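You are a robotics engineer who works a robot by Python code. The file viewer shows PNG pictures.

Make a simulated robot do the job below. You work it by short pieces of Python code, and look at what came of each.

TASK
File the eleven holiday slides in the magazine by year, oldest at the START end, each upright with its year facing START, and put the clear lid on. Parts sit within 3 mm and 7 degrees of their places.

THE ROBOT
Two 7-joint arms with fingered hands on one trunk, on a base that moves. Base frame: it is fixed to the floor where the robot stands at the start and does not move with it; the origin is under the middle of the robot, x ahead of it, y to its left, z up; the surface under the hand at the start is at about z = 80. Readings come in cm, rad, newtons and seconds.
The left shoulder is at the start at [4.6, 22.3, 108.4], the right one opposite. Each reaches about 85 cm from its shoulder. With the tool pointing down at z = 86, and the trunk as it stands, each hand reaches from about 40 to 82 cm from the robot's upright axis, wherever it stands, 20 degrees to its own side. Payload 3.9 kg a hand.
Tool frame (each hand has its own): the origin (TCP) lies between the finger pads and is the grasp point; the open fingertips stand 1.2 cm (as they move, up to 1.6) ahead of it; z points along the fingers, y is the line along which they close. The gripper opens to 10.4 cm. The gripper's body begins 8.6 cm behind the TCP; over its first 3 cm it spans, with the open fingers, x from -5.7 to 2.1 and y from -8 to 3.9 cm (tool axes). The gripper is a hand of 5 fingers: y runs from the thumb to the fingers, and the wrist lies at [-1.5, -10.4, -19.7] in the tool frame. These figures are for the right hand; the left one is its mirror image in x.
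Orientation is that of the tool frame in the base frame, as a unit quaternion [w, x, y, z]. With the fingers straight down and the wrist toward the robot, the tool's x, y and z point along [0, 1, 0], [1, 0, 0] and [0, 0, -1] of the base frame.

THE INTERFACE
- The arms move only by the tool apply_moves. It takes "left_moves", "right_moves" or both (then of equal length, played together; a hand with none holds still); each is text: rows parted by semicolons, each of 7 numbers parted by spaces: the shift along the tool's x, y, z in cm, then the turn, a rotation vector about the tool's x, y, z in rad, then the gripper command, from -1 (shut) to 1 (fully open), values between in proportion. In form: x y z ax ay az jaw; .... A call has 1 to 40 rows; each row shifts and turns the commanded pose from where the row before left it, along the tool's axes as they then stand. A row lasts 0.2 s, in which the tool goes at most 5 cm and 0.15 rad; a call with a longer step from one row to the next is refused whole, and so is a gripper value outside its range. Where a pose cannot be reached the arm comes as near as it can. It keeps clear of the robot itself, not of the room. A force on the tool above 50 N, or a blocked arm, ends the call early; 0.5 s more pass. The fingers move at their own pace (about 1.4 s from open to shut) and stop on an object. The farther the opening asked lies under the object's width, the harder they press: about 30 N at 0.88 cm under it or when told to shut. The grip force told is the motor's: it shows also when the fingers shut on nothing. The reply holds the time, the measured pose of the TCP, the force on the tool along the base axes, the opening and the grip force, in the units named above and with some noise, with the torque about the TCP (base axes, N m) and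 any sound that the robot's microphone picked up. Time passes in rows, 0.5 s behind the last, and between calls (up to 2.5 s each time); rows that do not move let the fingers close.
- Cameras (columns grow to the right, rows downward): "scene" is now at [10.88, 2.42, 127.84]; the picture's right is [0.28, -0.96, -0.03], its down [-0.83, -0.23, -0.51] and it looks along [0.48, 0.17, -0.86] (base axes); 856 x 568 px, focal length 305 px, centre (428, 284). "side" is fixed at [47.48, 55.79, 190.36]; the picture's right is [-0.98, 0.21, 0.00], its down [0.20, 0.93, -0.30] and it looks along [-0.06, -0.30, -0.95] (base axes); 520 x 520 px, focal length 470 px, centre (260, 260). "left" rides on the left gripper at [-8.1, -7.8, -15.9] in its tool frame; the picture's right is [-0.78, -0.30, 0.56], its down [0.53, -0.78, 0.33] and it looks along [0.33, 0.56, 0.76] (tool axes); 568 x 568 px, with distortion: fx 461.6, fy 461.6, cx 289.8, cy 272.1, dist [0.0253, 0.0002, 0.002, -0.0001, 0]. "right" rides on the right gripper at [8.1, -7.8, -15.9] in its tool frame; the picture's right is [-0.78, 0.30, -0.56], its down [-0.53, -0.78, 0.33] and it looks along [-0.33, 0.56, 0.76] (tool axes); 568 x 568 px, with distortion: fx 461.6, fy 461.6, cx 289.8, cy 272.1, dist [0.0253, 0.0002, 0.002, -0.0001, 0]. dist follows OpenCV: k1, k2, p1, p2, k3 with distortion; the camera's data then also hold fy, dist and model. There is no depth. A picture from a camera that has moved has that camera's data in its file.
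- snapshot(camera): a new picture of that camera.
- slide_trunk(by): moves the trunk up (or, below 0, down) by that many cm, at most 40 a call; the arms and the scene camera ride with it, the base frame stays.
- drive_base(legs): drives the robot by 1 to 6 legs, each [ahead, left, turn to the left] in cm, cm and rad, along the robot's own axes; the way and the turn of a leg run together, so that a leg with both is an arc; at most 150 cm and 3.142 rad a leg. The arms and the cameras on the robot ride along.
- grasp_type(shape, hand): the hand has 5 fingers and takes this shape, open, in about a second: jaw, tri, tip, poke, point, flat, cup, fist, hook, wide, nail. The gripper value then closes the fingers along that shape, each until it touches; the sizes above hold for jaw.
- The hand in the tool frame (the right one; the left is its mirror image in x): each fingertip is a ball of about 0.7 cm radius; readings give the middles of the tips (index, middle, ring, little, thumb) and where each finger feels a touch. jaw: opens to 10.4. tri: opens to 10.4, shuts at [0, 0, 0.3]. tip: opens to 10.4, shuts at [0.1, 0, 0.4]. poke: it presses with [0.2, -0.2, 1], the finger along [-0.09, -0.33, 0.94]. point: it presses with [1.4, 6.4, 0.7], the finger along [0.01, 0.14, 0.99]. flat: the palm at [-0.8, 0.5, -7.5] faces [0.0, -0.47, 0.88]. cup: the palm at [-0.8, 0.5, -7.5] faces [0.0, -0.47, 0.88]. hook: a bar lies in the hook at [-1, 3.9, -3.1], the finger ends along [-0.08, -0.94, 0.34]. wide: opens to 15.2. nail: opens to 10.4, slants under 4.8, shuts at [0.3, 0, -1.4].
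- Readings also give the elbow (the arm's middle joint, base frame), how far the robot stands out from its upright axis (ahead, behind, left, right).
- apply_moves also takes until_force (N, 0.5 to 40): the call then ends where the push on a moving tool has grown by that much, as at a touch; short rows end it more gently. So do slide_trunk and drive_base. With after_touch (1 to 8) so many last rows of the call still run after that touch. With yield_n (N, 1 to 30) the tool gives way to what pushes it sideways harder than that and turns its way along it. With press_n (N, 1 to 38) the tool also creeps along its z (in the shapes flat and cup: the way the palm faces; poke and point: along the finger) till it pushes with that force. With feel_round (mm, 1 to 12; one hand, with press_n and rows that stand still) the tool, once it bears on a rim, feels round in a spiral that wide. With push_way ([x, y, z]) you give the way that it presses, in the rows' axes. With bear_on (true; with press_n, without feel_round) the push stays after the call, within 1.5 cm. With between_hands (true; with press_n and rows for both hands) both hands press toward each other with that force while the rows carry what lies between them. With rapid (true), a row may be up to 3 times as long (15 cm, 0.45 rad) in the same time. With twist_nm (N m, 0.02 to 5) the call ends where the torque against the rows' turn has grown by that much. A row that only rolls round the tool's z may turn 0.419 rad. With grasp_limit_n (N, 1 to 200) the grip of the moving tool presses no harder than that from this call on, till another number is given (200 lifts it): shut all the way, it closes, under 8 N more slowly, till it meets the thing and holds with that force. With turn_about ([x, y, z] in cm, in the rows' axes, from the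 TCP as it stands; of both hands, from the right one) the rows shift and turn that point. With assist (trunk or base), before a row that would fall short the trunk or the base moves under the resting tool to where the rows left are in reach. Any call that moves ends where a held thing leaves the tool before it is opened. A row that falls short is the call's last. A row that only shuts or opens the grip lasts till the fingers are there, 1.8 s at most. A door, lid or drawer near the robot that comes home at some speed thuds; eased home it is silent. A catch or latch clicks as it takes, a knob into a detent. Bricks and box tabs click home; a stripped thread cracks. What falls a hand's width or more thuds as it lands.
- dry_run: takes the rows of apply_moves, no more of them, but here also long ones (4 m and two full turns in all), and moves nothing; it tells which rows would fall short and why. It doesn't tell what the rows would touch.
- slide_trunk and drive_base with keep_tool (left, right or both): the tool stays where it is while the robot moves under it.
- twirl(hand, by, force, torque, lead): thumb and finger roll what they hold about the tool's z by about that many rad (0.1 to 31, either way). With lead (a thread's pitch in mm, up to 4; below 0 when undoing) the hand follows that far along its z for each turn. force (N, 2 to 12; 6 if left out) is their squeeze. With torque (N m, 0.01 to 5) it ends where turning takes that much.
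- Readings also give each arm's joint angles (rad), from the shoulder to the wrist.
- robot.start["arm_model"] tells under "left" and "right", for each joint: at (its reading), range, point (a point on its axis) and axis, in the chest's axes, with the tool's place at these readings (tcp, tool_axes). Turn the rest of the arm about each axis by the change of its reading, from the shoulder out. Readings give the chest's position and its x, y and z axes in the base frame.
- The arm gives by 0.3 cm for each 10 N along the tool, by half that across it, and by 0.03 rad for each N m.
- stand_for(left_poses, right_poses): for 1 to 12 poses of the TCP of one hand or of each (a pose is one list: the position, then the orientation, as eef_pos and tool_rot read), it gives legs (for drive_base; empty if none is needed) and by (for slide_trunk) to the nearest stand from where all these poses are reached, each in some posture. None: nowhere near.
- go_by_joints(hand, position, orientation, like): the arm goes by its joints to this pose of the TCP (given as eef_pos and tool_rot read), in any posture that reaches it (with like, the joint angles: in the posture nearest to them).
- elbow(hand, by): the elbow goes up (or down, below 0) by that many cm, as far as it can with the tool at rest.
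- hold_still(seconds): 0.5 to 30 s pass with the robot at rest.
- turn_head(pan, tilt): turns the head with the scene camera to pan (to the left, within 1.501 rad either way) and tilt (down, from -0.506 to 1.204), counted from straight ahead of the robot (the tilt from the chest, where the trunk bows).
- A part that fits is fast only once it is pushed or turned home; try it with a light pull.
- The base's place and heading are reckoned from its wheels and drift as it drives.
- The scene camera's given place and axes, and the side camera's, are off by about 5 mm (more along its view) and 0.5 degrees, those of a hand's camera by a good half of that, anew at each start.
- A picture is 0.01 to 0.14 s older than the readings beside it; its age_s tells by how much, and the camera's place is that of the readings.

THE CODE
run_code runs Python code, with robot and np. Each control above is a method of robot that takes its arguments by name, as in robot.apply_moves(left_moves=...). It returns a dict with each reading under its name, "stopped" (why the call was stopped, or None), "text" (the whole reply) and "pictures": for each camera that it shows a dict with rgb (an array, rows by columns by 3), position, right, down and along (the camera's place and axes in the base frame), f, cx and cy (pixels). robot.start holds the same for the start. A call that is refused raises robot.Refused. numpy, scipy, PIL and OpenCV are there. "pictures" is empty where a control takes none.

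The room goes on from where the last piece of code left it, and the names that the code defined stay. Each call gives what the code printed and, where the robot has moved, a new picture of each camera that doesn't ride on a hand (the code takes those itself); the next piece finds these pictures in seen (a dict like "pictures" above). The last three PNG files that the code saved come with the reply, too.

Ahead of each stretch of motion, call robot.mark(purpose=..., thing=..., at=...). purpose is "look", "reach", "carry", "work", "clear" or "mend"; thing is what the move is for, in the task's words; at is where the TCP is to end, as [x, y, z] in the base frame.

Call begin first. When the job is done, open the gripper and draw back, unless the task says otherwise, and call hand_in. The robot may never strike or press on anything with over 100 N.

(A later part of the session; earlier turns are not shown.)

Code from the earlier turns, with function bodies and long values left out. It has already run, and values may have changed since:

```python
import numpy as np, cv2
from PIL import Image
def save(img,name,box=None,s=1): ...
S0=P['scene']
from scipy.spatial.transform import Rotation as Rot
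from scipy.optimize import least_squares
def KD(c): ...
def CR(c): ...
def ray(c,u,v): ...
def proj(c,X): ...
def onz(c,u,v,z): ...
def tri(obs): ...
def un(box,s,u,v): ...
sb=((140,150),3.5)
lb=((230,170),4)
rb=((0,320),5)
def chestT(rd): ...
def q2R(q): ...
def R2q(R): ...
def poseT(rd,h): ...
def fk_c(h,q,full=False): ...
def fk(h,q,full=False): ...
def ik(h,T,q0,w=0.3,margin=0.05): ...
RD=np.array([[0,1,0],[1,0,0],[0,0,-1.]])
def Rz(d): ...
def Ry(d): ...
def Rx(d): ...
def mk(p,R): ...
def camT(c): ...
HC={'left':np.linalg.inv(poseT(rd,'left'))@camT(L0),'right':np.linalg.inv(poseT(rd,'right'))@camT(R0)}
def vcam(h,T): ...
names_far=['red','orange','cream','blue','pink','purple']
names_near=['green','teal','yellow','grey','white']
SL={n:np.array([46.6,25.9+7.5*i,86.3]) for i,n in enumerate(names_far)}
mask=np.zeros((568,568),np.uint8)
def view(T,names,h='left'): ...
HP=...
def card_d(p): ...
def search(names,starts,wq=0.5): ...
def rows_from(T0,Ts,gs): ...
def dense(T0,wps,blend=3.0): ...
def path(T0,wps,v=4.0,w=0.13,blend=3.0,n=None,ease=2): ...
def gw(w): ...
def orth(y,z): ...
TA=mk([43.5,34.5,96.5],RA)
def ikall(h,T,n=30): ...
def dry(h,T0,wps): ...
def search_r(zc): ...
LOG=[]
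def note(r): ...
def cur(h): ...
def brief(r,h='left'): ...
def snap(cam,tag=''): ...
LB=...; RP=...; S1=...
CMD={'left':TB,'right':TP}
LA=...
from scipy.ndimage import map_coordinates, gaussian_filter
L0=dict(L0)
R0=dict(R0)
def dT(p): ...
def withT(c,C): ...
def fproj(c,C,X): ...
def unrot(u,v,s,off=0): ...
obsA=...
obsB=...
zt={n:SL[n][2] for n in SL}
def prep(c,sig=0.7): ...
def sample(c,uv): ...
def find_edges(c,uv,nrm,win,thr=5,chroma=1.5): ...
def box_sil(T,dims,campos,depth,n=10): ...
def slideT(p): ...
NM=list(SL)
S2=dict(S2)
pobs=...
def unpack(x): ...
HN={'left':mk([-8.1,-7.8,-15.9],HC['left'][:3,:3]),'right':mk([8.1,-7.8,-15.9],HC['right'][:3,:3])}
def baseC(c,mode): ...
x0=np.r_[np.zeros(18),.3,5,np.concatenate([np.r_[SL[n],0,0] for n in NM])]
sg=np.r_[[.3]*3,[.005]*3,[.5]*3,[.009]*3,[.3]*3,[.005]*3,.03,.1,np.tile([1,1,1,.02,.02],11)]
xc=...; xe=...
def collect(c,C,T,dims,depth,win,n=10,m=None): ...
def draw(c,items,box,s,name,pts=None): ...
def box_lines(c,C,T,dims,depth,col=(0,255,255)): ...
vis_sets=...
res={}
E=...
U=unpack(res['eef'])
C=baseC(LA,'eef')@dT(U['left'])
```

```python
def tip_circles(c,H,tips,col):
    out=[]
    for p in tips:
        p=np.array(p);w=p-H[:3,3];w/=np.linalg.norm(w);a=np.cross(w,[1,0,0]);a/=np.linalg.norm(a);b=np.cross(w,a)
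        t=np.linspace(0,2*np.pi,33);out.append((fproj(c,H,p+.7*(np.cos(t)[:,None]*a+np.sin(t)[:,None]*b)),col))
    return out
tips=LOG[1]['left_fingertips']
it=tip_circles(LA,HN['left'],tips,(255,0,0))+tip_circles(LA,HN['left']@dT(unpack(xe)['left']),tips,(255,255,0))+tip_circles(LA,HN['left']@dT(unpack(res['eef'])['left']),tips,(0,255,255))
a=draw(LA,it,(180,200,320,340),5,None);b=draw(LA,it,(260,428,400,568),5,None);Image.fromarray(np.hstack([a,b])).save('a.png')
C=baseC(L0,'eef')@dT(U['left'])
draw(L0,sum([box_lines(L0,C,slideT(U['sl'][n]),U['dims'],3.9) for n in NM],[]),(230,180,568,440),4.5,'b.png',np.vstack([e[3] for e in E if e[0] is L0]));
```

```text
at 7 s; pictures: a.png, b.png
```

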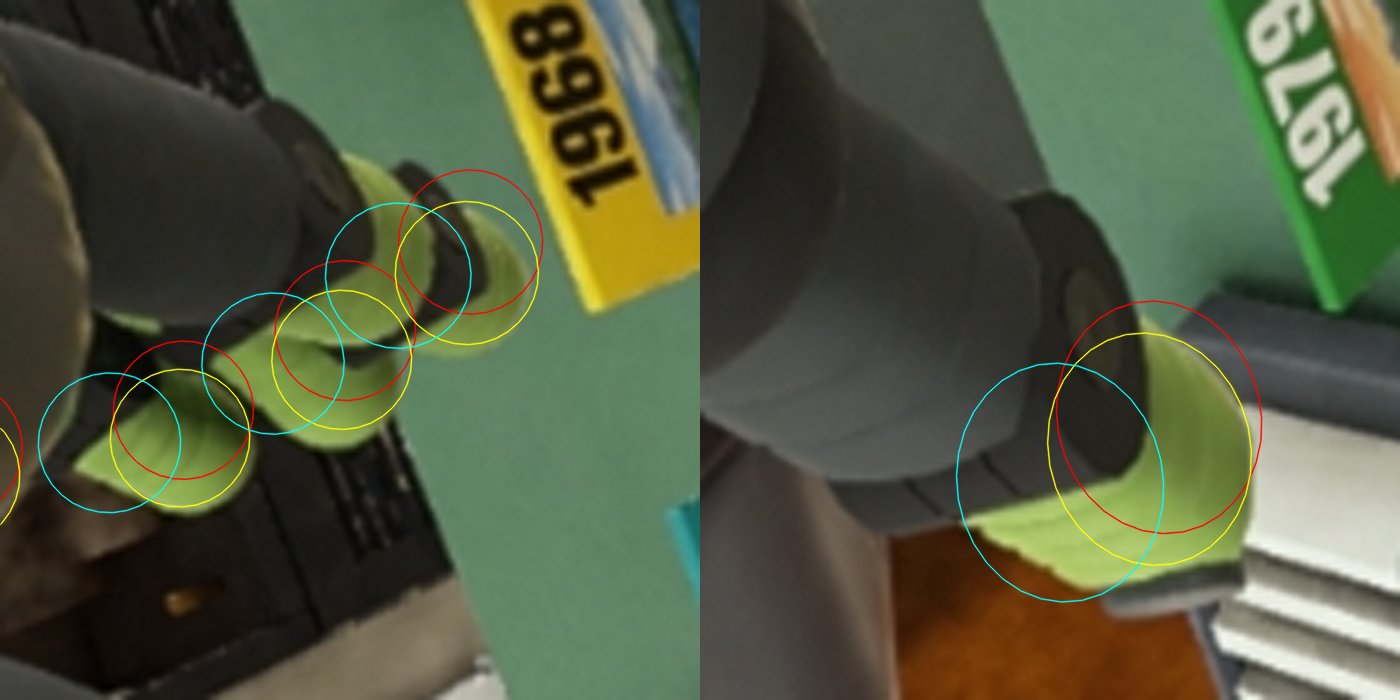

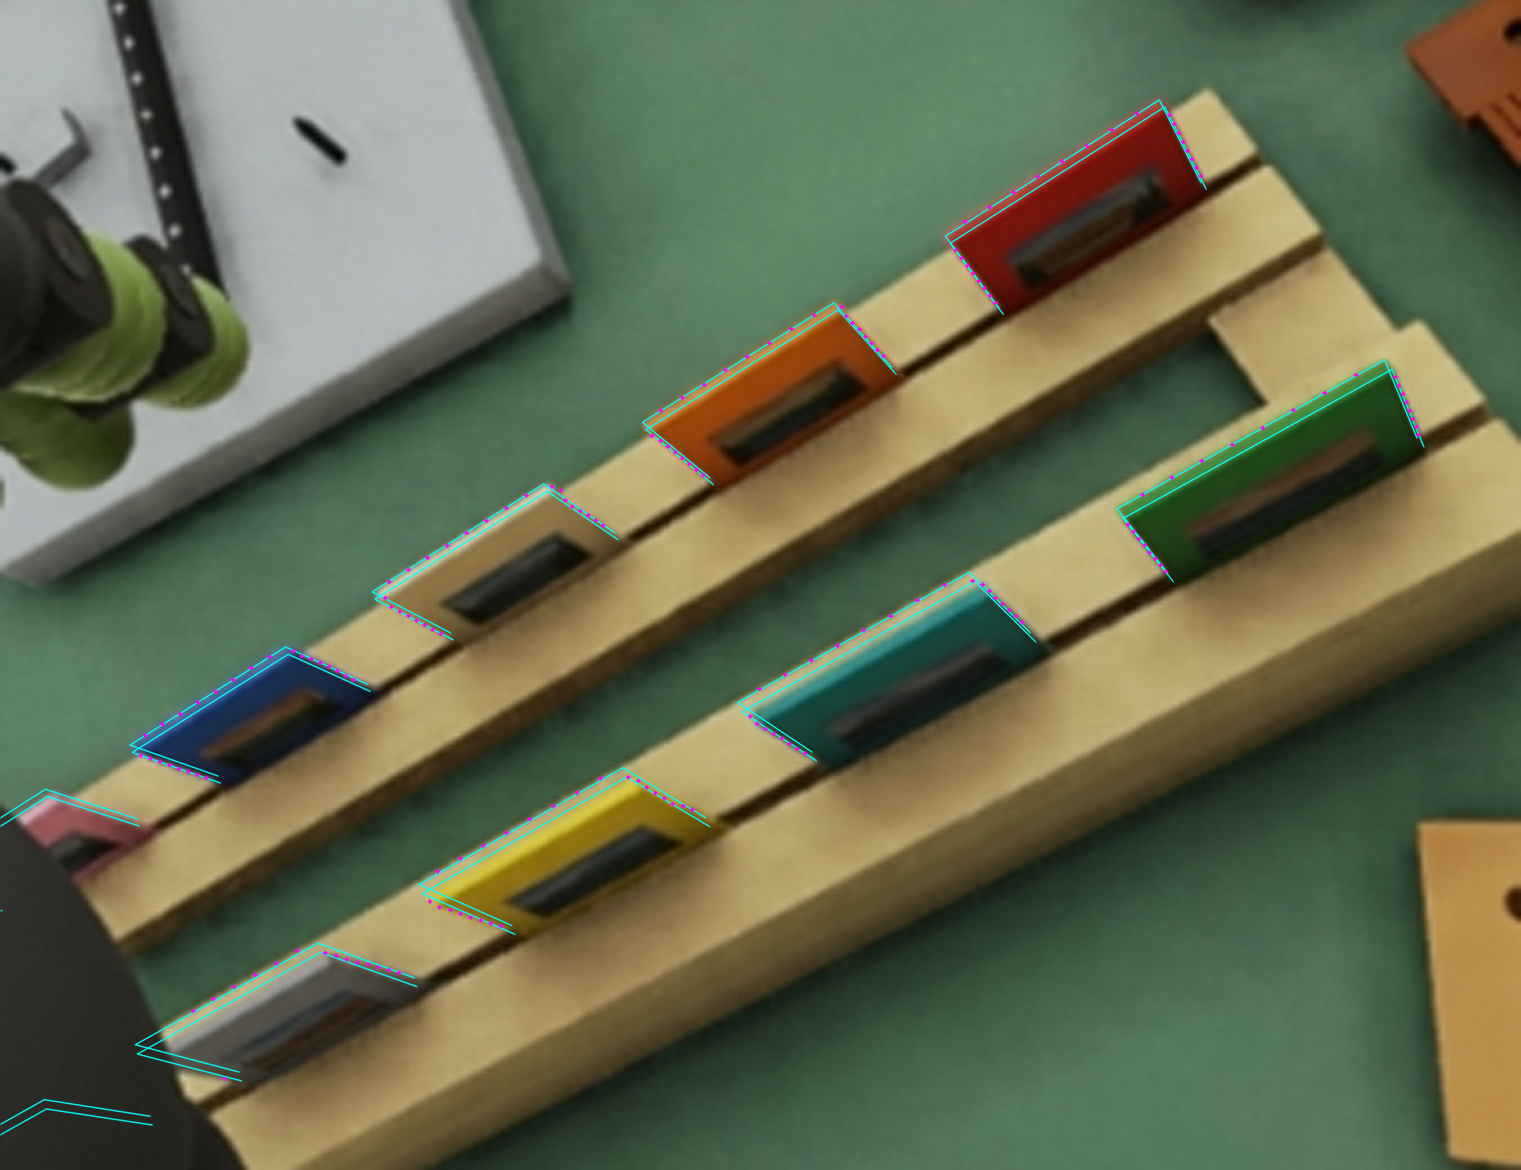

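```python
def find_edges_c(c,uv,nr,win,cin,thr=4):
    """nr points outward; edge = steepest move away from the inside colour direction (hue-like)"""
    s=np.arange(-win-1,win+1.01,.25)
    pr=sample(c,uv[:,None,:]+s[None,:,None]*nr[:,None,:])
    u=cin/np.linalg.norm(cin)
    perp=pr-(pr@u)[...,None]*u
    D=np.linalg.norm(perp,axis=-1)
    G=D[:,4:]-D[:,:-4];s=s[2:-2]
    Gw=G*np.exp(-.5*(s/(win*1.2))**2)[None]
    pk=np.zeros_like(G,bool);pk[:,1:-1]=(G[:,1:-1]>=G[:,2:])&(G[:,1:-1]>G[:,:-2])
    j=np.argmax(np.where(pk,Gw,-1e9),1);i=np.arange(len(uv));ok=pk[i,j]&(G[i,j]>thr)
    off=np.zeros(len(uv))
    for k in i[ok]:
        a=j[k];lo=max(0,a-4);hi=min(len(s),a+5);w=np.maximum(0,G[k,lo:hi]-.6*G[k,a]);off[k]=(w*s[lo:hi]).sum()/w.sum()
    return off,ok
def inside_col(c,C,T,dims,m=None):
    e=T[:3,:3].T@(C[:3,3]-T[:3,3]);sx=np.sign(e[0])*dims[0]/2
    P_=np.array([[sx,y,-z] for y in (-2.1,2.1) for z in (.5,1,1.5,2,2.5,3)]);uv=fproj(c,C,P_@T[:3,:3].T+T[:3,3])
    h,w=c['rgb'].shape[:2];ok=(uv[:,0]>2)&(uv[:,0]<w-3)&(uv[:,1]>2)&(uv[:,1]<h-3)
    if m is not None: ok&=m[np.clip(uv[:,1].astype(int),0,h-1),np.clip(uv[:,0].astype(int),0,w-1)]==0
    return np.median(sample(c,uv[ok] if ok.any() else uv),0)
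def collect(c,C,T,dims,depth,win,n=10,m=None,cin=None):
    lp,tg=box_sil(T,dims,C[:3,3],depth,n)
    X=(lp*dims)@T[:3,:3].T+T[:3,3];uv=fproj(c,C,X);d=fproj(c,C,X+.01*tg@T[:3,:3].T)-uv
    d/=np.linalg.norm(d,axis=1)[:,None];nr=np.c_[-d[:,1],d[:,0]]
    ctr=fproj(c,C,(T[:3,:3]@[0,0,-2.]+T[:3,3])[None])[0];nr*=np.sign(((uv-ctr)*nr).sum(1))[:,None]
    if cin is None: cin=inside_col(c,C,T,dims,m)
    off,ok=find_edges_c(c,uv,nr,win,cin)
    off2,ok2=find_edges(c,uv+off[:,None]*nr,nr,1.0)   # final position on the plain gradient
    off=np.where(ok2&(np.abs(off2)<.8),off+.5*off2,off)
    h,w=c['rgb'].shape[:2];ok&=(uv[:,0]>4)&(uv[:,0]<w-5)&(uv[:,1]>4)&(uv[:,1]<h-5)
    if m is not None: ok&=m[np.clip(uv[:,1].astype(int),0,h-1),np.clip(uv[:,0].astype(int),0,w-1)]==0
    return lp[ok],(uv+off[:,None]*nr)[ok],nr[ok]
TIPOBS=[(tips[0],(271.6,256.8)),(tips[1],(246.6,275.8)),(tips[2],(217,289))]
sg[18]=.02
def rowprior(U):
    r=[]
    for ns in (names_far,names_near):
        A=np.array([U['sl'][n] for n in ns]);y=A[:,1]-A[:,1].mean()
        r+=list((A[:,2]-A[:,2].mean())/.03)
        sl_=(A[:,0]*y).sum()/(y*y).sum();r+=list((A[:,0]-A[:,0].mean()-sl_*y)/.07);r+=list((A[:,4]+sl_)/.005)
    return np.array(r)
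for mode,x in (('cam',xc.copy()),('eef',xe.copy())):
    for win in (2.5,1.5,1.5):
        U=unpack(x);E=[]
        for c,ns in vis_sets:
            C=baseC(c,mode)@dT(U[c['cam']])
            for n in ns:
                if n=='cream' and c is not LA: continue
                E.append((c,n,*collect(c,C,slideT(U['sl'][n]),U['dims'],3.6,win,8 if c['cam']=='left' else 5,mask if c['cam']=='left' else None)))
        def f(x):
            U=unpack(x);r=[];Cs={id(c):baseC(c,mode)@dT(U[c['cam']]) for c,_ in vis_sets};Ts={n:slideT(U['sl'][n]) for n in NM}
            for c,n,lp,uv,nr in E:
                T=Ts[n];r.append(((fproj(c,Cs[id(c)],(lp*U['dims'])@T[:3,:3].T+T[:3,3])-uv)*nr).sum(1))
            r=np.concatenate(r)/.5
            rt=(fproj(LA,HN['left']@dT(U['left']),np.array([t[0] for t in TIPOBS]))-np.array([t[1] for t in TIPOBS])).ravel()/1.5
            return np.r_[np.sign(r)*np.sqrt(2*(np.sqrt(1+r*r)-1))*.6,rt,rowprior(U),(x-x0)/sg]
        o=least_squares(f,x);x=o.x
    U=unpack(x);print(mode,o.cost,len(o.fun),np.median(np.abs(o.fun[:-120]))/1.2,o.fun[-114:-108]*1.5);print(U['left'],U['scene'],U['dims'])
    for n in NM: print('  ',n,U['sl'][n])
    res[mode]=x
C=baseC(L0,'eef')@dT(U['left'])
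draw(L0,sum([box_lines(L0,C,slideT(U['sl'][n]),U['dims'],3.9) for n in NM],[]),(230,180,568,440),4,'b.png',np.vstack([e[3] for e in E if e[0] is L0]));
```

```text
cam 71.1819061052631 674 0.19217759987658337 [ 0.661  1.001  0.753 -0.62  -1.875  1.913]
[-0.1   -0.25  -0.194  0.01   0.008 -0.   ] [-0.316  0.031  0.371 -0.006  0.008  0.003] [0.277 4.918 4.918]
   red [46.653 25.523 85.7    0.008 -0.01 ]
   orange [46.611 33.068 85.679 -0.008 -0.011]
   cream [46.69  40.778 85.706  0.002 -0.011]
   blue [46.919 48.291 85.716  0.004 -0.013]
   pink [46.873 55.88  85.704 -0.02  -0.012]
   purple [47.065 63.469 85.683  0.006 -0.009]
   green [38.164 25.612 88.894  0.003 -0.013]
   teal [38.261 33.221 88.9   -0.005 -0.013]
   yellow [38.384 40.803 88.851  0.012 -0.012]
   grey [38.431 48.367 88.921  0.004 -0.013]
   white [38.539 55.961 88.909 -0.001 -0.011]
eef 69.51481224330978 671 0.20406859968492028 [ 1.042 -0.485  0.796 -2.111 -2.216  0.391]
[-0.085 -0.409  0.065  0.     0.006 -0.005] [-0.117 -0.088  0.496 -0.007  0.005 -0.005] [0.275 4.894 4.894]
   red [46.552 25.562 85.722  0.014 -0.001]
   orange [46.444 33.07  85.705 -0.004 -0.002]
   cream [46.453 40.721 85.735  0.002 -0.002]
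   blue [46.597 48.197 85.753  0.005 -0.002]
   pink [46.472 55.76  85.737 -0.021 -0.003]
   purple [46.596 63.323 85.718  0.006  0.   ]
   green [38.122 25.565 88.921  0.011 -0.004]
   teal [38.151 33.139 88.929 -0.001 -0.003]
   yellow [38.202 40.676 88.883  0.018 -0.003]
   grey [38.184 48.192 88.951  0.01  -0.003]
   white [38.18  55.763 88.95  -0.002 -0.002]
at 7 s; pictures: b.png
```

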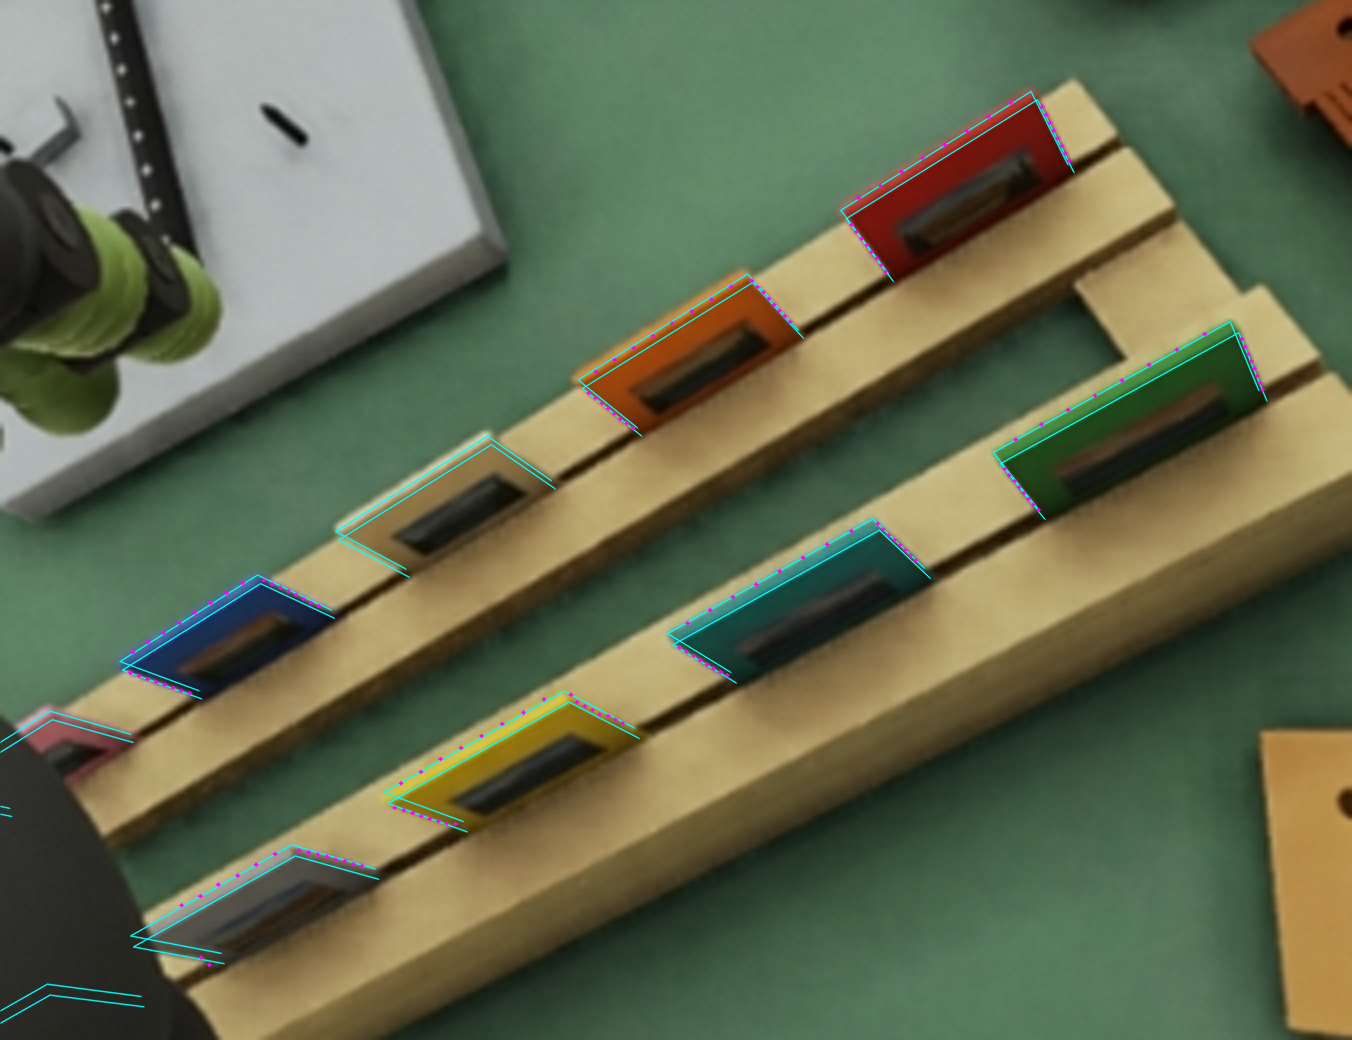

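```python
ORDER=['yellow','blue','white','red','green','pink','grey','orange','teal','cream','purple']
YEAR=dict(zip(ORDER,[1968,1971,1973,1976,1979,1982,1984,1987,1991,1995,1998]))
Tpre=mk([38.25,40.7,91.5],RD)
print(dry('left',TA,[Tpre,mk([38.25,40.7,88.6],RD),mk([38.25,40.7,95],RD),mk([33,20,96],Rz(-50)@RD),mk([29,1.8,92],Rz(-90)@RD),mk([29,1.8,86],Rz(-90)@RD)]))
pp=path(TA,[mk([38.6,40.2,95.5],Rz(10)@RD),Tpre],blend=3);print(len(pp),[round((HP@T[:3,:3].T+T[:3,3])[:,2].min(),1) for T in pp])
robot.mark(purpose='reach',thing='slide 1968 (yellow)',at=[38.25,40.7,88.6])
r=note(robot.grasp_type(shape='tri',hand='left'));print(r['left_fingertips'],r['left_gripper_width'])
gs=np.interp(np.arange(len(pp)),[0,len(pp)-4],[1,gw(2.6)])
r=note(robot.apply_moves(left_moves=rows_from(TA,pp,gs)));brief(r);CMD['left']=Tpre;print(r['left_fingertips'])
c=snap('left','pre_yellow');U=unpack(res['eef']);Uc=unpack(res['cam'])
C=baseC(c,'eef')@dT(U['left']);Cc=baseC(c,'cam')@dT(Uc['left'])
print((np.linalg.inv(cur('left'))@camT(c))[:3,3])
draw(c,sum([box_lines(c,C,slideT(U['sl'][n]),U['dims'],3.9)+box_lines(c,Cc,slideT(Uc['sl'][n]),U['dims'],3.9,(255,0,0)) for n in ('yellow','teal','green','red','orange','cream')],[]),(200,150,568,520),3.5,'a.png');save(c['rgb'],'b.png',s=1.5)
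```

```text
every row is in reach
18 [np.float64(93.0), np.float64(92.9), np.float64(92.8), np.float64(92.7), np.float64(92.7), np.float64(92.7), np.float64(92.8), np.float64(92.9), np.float64(93.0), np.float64(93.2), np.float64(93.3), np.float64(93.5), np.float64(93.6), np.float64(93.6), np.float64(93.4), np.float64(92.9), np.float64(91.4), np.float64(90.4)]
[[-0.79, 5.78, 0.25], [0.91, 5.9, 0.33], [2.5, -0.66, -5.24], [3.56, -0.9, -5.56], [-0.01, -5.87, 0.2]] 10.22
t 12.9 stopped: None | left [38.46 40.67 91.41] [0.001 0.707 0.707 0.001] F [0.3, 0.3, -0.1] w 2.43 g 0.1 q [-0.026  1.187  0.499  2.218  1.159 -1.482  0.435]
[[-0.92, 1.96, 0.49], [0.94, 2.0, 0.41], [2.48, -0.7, -5.51], [3.62, -0.82, -6.16], [0.0, -2.09, 0.33]]
[ -7.96   -7.775 -15.852]
at 13 s; pictures: scene, side, a.png, b.png
```

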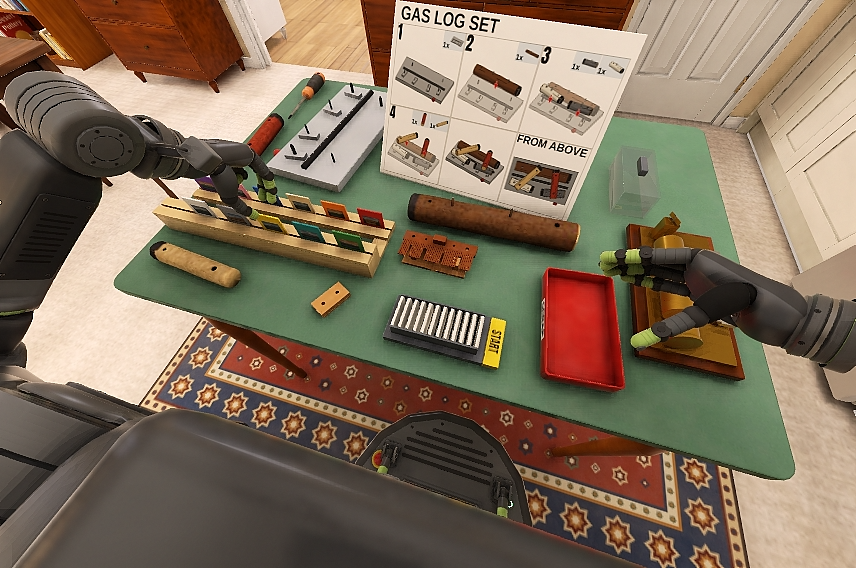

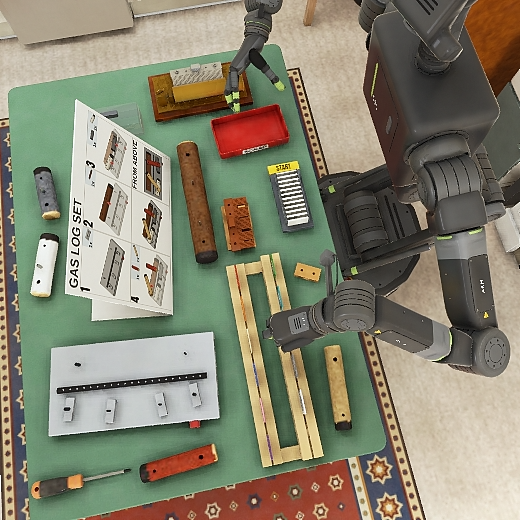

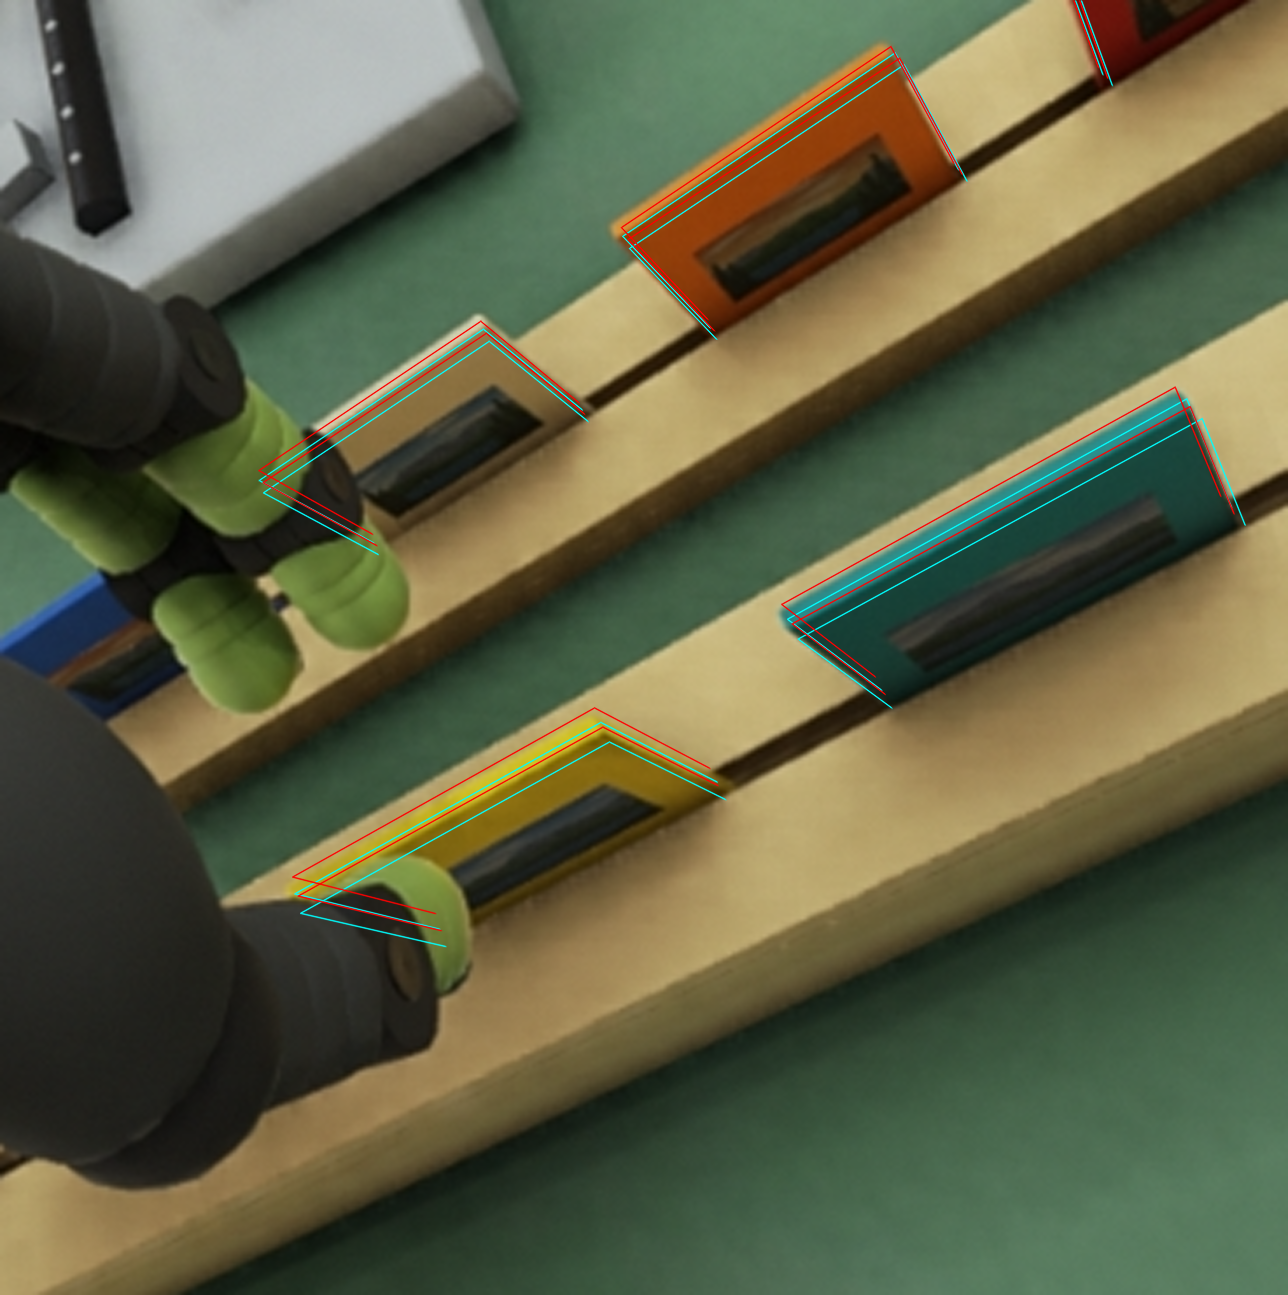

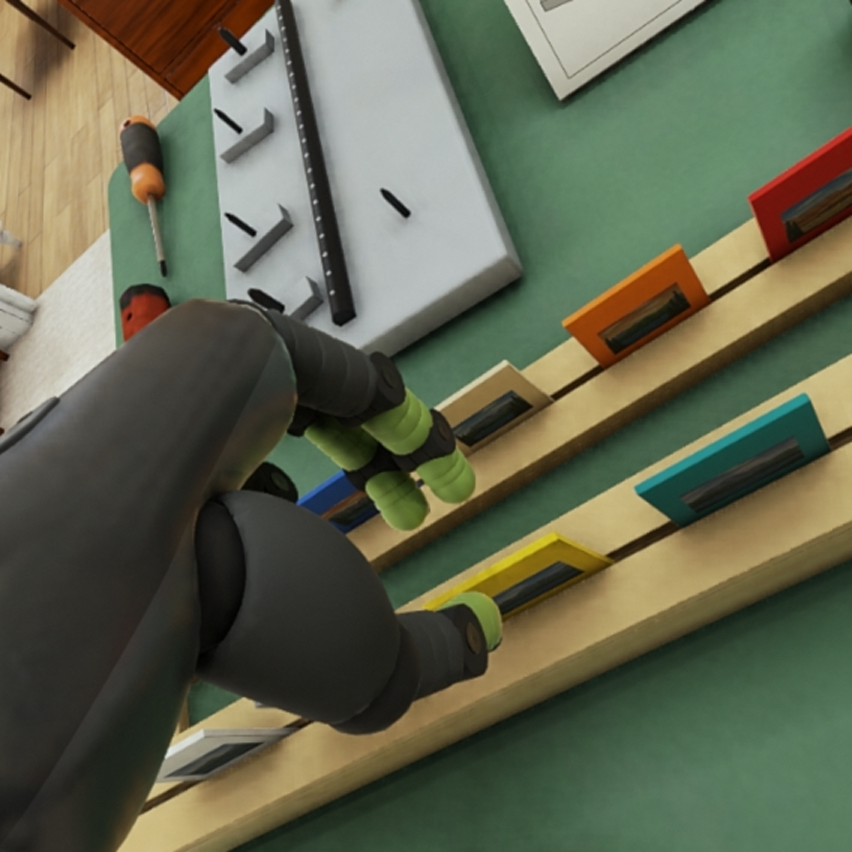

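```python
LP=c
s=robot.snapshot(camera='left');print(s['text'],s['pictures']['left']['position'],LP['position'],s['pictures']['left']['age_s'])
mask_tri=np.zeros((568,568),np.uint8)
cv2.fillPoly(mask_tri,[np.array([(0,290),(110,195),(190,195),(265,230),(310,285),(322,325),(305,342),(270,360),(235,345),(262,385),(270,402),(320,388),(340,410),(330,455),(275,475),(240,495),(135,455),(100,568),(0,568)])],1)
LP['mask']=mask_tri
for v in (L0,LA,LB): v['mask']=mask
TIPOBS2=[((-0.92,1.96,0.49),un((200,150),3.5,358,598)),((0.94,2.0,0.41),un((200,150),3.5,248,662))]
vis_sets=[(L0,['red','orange','cream','blue','green','teal','yellow','grey']),(LA,['red','orange','cream','green','teal','yellow','grey','blue']),(LB,['purple','pink','blue','white']),(S0,NM),(LP,['red','orange','teal','yellow'])]
def BA(mode,x,wins=(3,1.5,1.5)):
    for win in wins:
        U=unpack(x);E=[]
        for c,ns in vis_sets:
            C=baseC(c,mode)@dT(U[c['cam']])
            for n in ns:
                if n=='cream' and c is not LA: continue
                if n=='orange' and c is L0: continue
                E.append((c,n,*collect(c,C,slideT(U['sl'][n]),U['dims'],3.6,win,8 if c['cam']=='left' else 5,c.get('mask'))))
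        def f(x):
            U=unpack(x);r=[];Cs={id(c):baseC(c,mode)@dT(U[c['cam']]) for c,_ in vis_sets};Ts={n:slideT(U['sl'][n]) for n in NM}
            for c,n,lp,uv,nr in E:
                T=Ts[n];r.append(((fproj(c,Cs[id(c)],(lp*U['dims'])@T[:3,:3].T+T[:3,3])-uv)*nr).sum(1))
            r=np.concatenate(r)/.5
            TO=TIPOBS+TIPOBS2
            rt=(fproj(LA,HN['left']@dT(U['left']),np.array([t[0] for t in TO]))-np.array([t[1] for t in TO])).ravel()/1.5
            f.rt=rt*1.5
            return np.r_[np.sign(r)*np.sqrt(2*(np.sqrt(1+r*r)-1))*.6,rt,rowprior(U),(x-x0)/sg]
        o=least_squares(f,x);x=o.x
    U=unpack(x);print(mode,o.cost,len(o.fun),np.median(np.abs(o.fun[:-120]))/1.2,f.rt);print(U['left'],U['scene'],U['dims'])
    for n in NM: print('  ',n,U['sl'][n])
    return x
for mode in ('cam','eef'):
    res[mode]=BA(mode,res[mode]);U=unpack(res[mode])
    Ttool=baseC(LP,mode)@np.linalg.inv(HN['left'])
    print('tool',Ttool[:3,3],'yellow in tool',(np.linalg.inv(Ttool)@slideT(U['sl']['yellow']))[:3,3])
```

```text
taken [ 30.64  32.71 107.24] [ 30.64  32.71 107.24] 0.102
cam 84.24122524525782 731 0.20975738105719452 [ 0.299  2.038  0.41   0.375 -2.205  2.901  1.051  1.968 -0.904  3.065]
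[-0.073 -0.368 -0.185  0.007  0.007  0.   ] [-0.319  0.029  0.408 -0.006  0.008  0.003] [0.28  4.924 4.924]
   red [46.671 25.536 85.675  0.012 -0.01 ]
   orange [46.607 33.123 85.617 -0.024 -0.009]
   cream [46.692 40.799 85.66   0.002 -0.011]
   blue [46.919 48.313 85.666  0.004 -0.011]
   pink [46.873 55.915 85.657 -0.02  -0.011]
   purple [47.059 63.509 85.636  0.008 -0.008]
   green [38.169 25.613 88.859  0.007 -0.012]
   teal [38.264 33.223 88.872  0.006 -0.012]
   yellow [38.374 40.828 88.803  0.012 -0.012]
   grey [38.427 48.391 88.876  0.009 -0.012]
   white [38.52  55.987 88.869 -0.001 -0.011]
tool [38.454 40.838 91.361] yellow in tool [-0.01  -0.086  2.558]
eef 81.65729093238147 728 0.2384059958326181 [ 0.694 -0.86   0.611 -2.54  -2.227 -0.125  1.048 -0.418 -1.19   0.586]
[ 0.021 -0.314 -0.038  0.003  0.002 -0.006] [-0.128 -0.111  0.663 -0.005  0.004 -0.005] [0.284 4.887 4.887]
   red [46.616 25.57  85.772  0.023 -0.003]
   orange [46.497 33.095 85.723 -0.015 -0.002]
   cream [46.52  40.725 85.772  0.001 -0.002]
   blue [46.668 48.198 85.793  0.007 -0.002]
   pink [46.537 55.741 85.776 -0.022 -0.003]
   purple [46.661 63.297 85.758  0.003 -0.   ]
   green [38.157 25.562 88.942  0.016 -0.004]
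   teal [38.205 33.141 88.965 -0.001 -0.004]
   yellow [38.262 40.688 88.912  0.01  -0.001]
   grey [38.215 48.236 88.984  0.012 -0.002]
   white [38.223 55.755 88.979 -0.005 -0.002]
tool [38.46 40.67 91.41] yellow in tool [ 0.018 -0.205  2.498]
at 13 s; pictures: none, as the robot has not moved
```

```python
def run(h,Ts,gs,**kw):
    if not hasattr(gs,'__len__'): gs=[gs]*len(Ts)
    r=note(robot.apply_moves(**{h+'_moves':rows_from(CMD[h],Ts,gs)},**kw))
    if r['stopped']: print('STOPPED',r['text']);CMD[h]=cur(h)
    else: CMD[h]=Ts[-1]
    return r
def shift(T,d):
    A=T.copy();A[:3,3]+=d;return A
Tg=shift(CMD['left'],[-0.08,0,-2.72])
pp=path(CMD['left'],[Tg],v=1.5,ease=1)
r=run('left',pp+[Tg],[gw(2.6)]*len(pp)+[-1],grasp_limit_n=8);print(r['text'])
c=snap('left','grip_yellow');LG=c
Uc=unpack(res['cam']);Cc=baseC(c,'cam')@dT(Uc['left']);print((camT(c)@np.linalg.inv(HN['left']))[:3,3])
draw(c,sum([box_lines(c,Cc,slideT(Uc['sl'][n]),Uc['dims'],3.9,(255,0,0)) for n in ('yellow','teal','orange')],[]),(200,220,568,460),4,'a.png');
```

```text
clock: 15.8
left_eef_pos: [38.52, 40.64, 88.66]
left_tool_rot: [0.001, 0.706, 0.708, 0.001]
left_wrist_force: [0.8, -0.4, 0.3]
left_torque: [-0.04, -0.01, 0.03]
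left_gripper_width: 0.0
left_grasp_force: 8.0
left_shape: tri
left_fingertips: [[-0.9, 0.39, 0.47], [0.89, 0.61, 0.29], [2.51, -0.67, -6.11], [3.62, -0.85, -6.71], [-0.02, -0.71, 0.31]]
left_touch: [[-0.89, -0.01, 0.45], [0.83, -0.01, 0.26], -, -, [0.03, -0.31, 0.25]]
left_joint angles: [-0.07, 1.124, 0.476, 2.225, 1.087, -1.449, 0.408]
left_elbow: [3.78, 52.11, 94.84]
right_eef_pos: [33.42, -14.05, 95.28]
right_tool_rot: [-0.455, 0.555, 0.631, 0.294]
right_wrist_force: [-0.2, 0.4, 0.0]
right_torque: [-0.05, -0.01, 0.01]
right_gripper_width: 10.35
right_grasp_force: 0.1
right_shape: jaw
right_fingertips: [[0.63, 5.85, 0.34], [-1.04, 5.86, 0.45], [-2.8, 5.89, -0.02], [-4.28, 5.7, -1.95], [0.06, -5.88, 0.2]]
right_joint angles: [1.712, 1.534, -1.801, 2.354, -0.941, 0.401, -2.585]
right_elbow: [7.75, -54.69, 107.73]
left joints allow a turn about the tool's z of: [3.491, -1.047]
trunk travel left (down, up): [-20.5, 18.7]
robot x, y, heading: [0.2, 0.04, -0.006]
stands out: [43.2, 42.0, 59.8, 61.7]
chest position: [-0.67, 0.14, 108.95]
chest axes: [[0.9935, 0.0, -0.1142], [0.0, 1.0, -0.0002], [0.1142, 0.0002, 0.9935]]
head pan, tilt: [0.29, 0.923]
[38.535 40.705 88.6  ]
at 16 s; pictures: scene, side, a.png
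```

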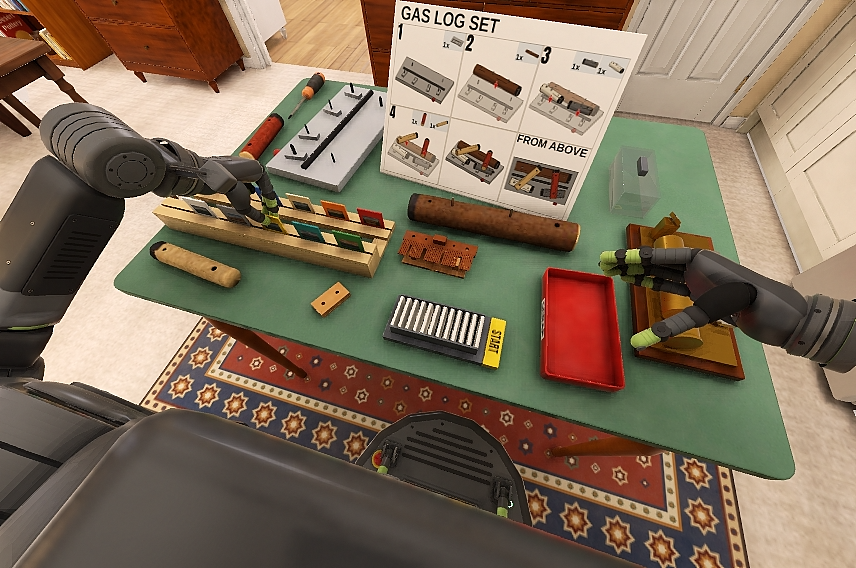

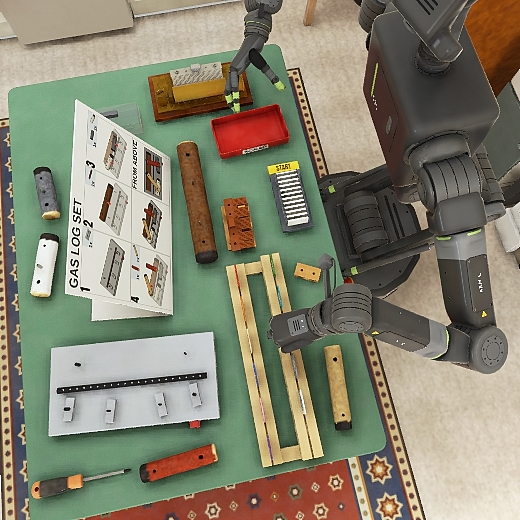

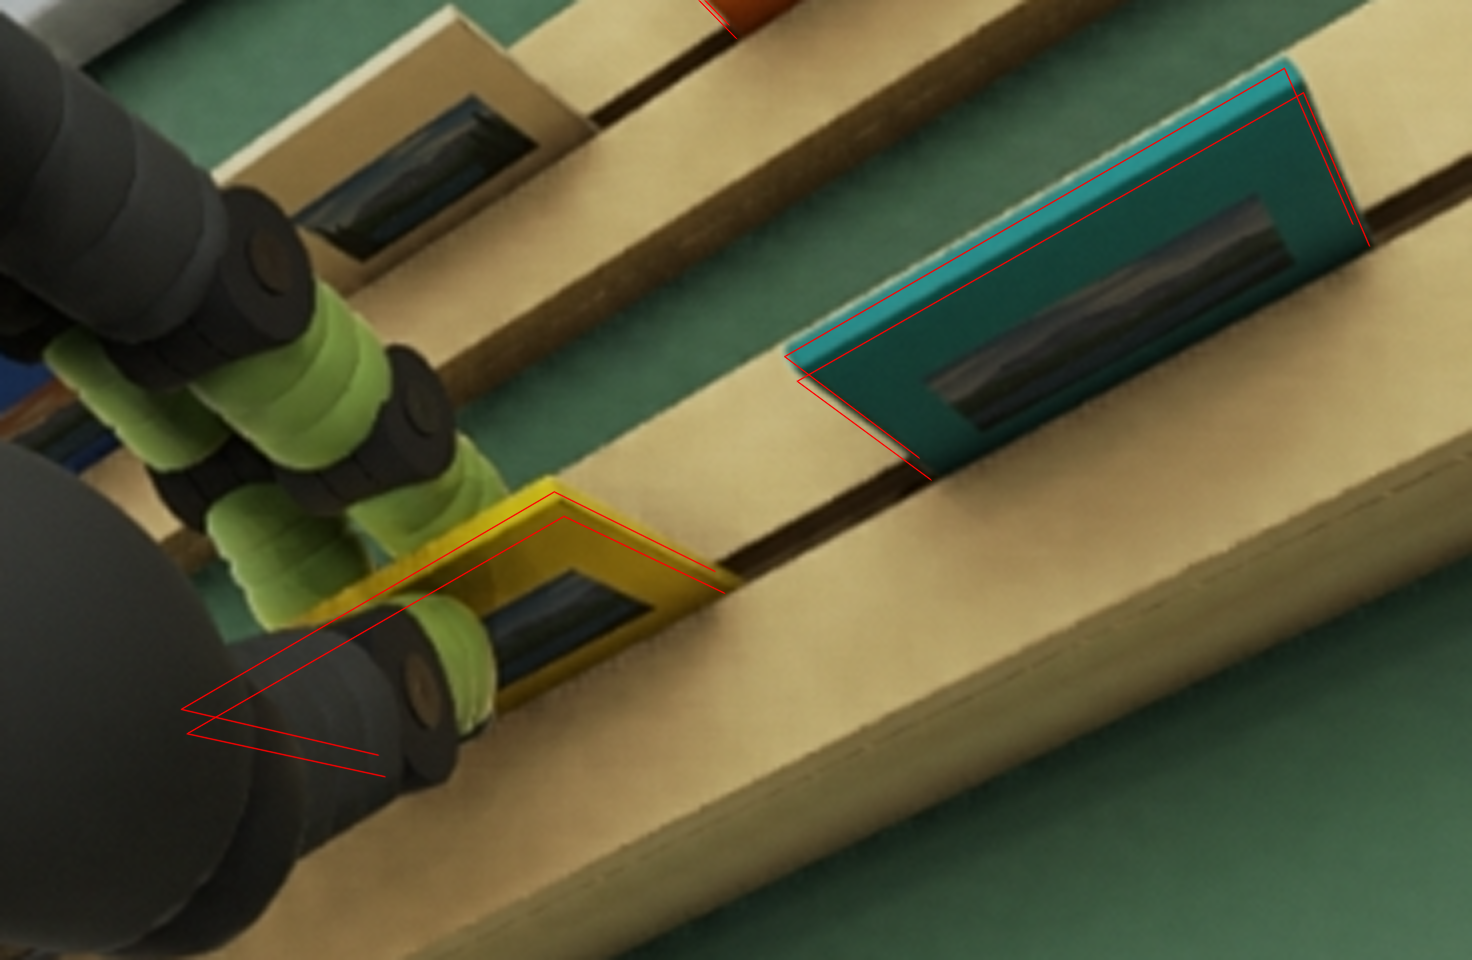

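```python
Sn=dict(seen['scene']);Sn['cam']='scene'
RP3=snap('right','park3')
save(RP3['rgb'],'a.png',(70,335,290,510),6);save(Sn['rgb'],'b.png',(375,285,515,375),10);save(LA['rgb'],'c.png',(340,470,480,568),9)
def cal(c):
    U=unpack(res['cam']);return withT(c,camT(c)@dT(U[c['cam']]))
for k,o in {'div12far':[(cal(S0),*un(*sb,921,513)),(R0,*un(*rb,116,175))],'div1far':[(cal(S0),*un(*sb,1203,581)),(R0,*un(*rb,793,499))],'div1near':[(cal(S0),*un(*sb,1181,690)),(R0,*un(*rb,665,778))],
 'startfarR':[(cal(S0),*un(*sb,1284,599)),(R0,*un(*rb,946,524))],'startnearR':[(cal(S0),*un(*sb,1256,767)),(R0,*un(*rb,770,936))]}.items(): print(k,*tri(o))
```

```text
div12far [31.671 14.25  84.459] [0.17 0.17]
div1far [31.609  1.172 84.821] [0.102 0.102]
div1near [26.515  1.109 84.883] [0.091 0.091]
startfarR [33.026 -2.695 82.195] [0.043 0.043]
startnearR [25.086 -2.737 82.224] [0.031 0.031]
at 16 s; pictures: a.png, b.png, c.png
```

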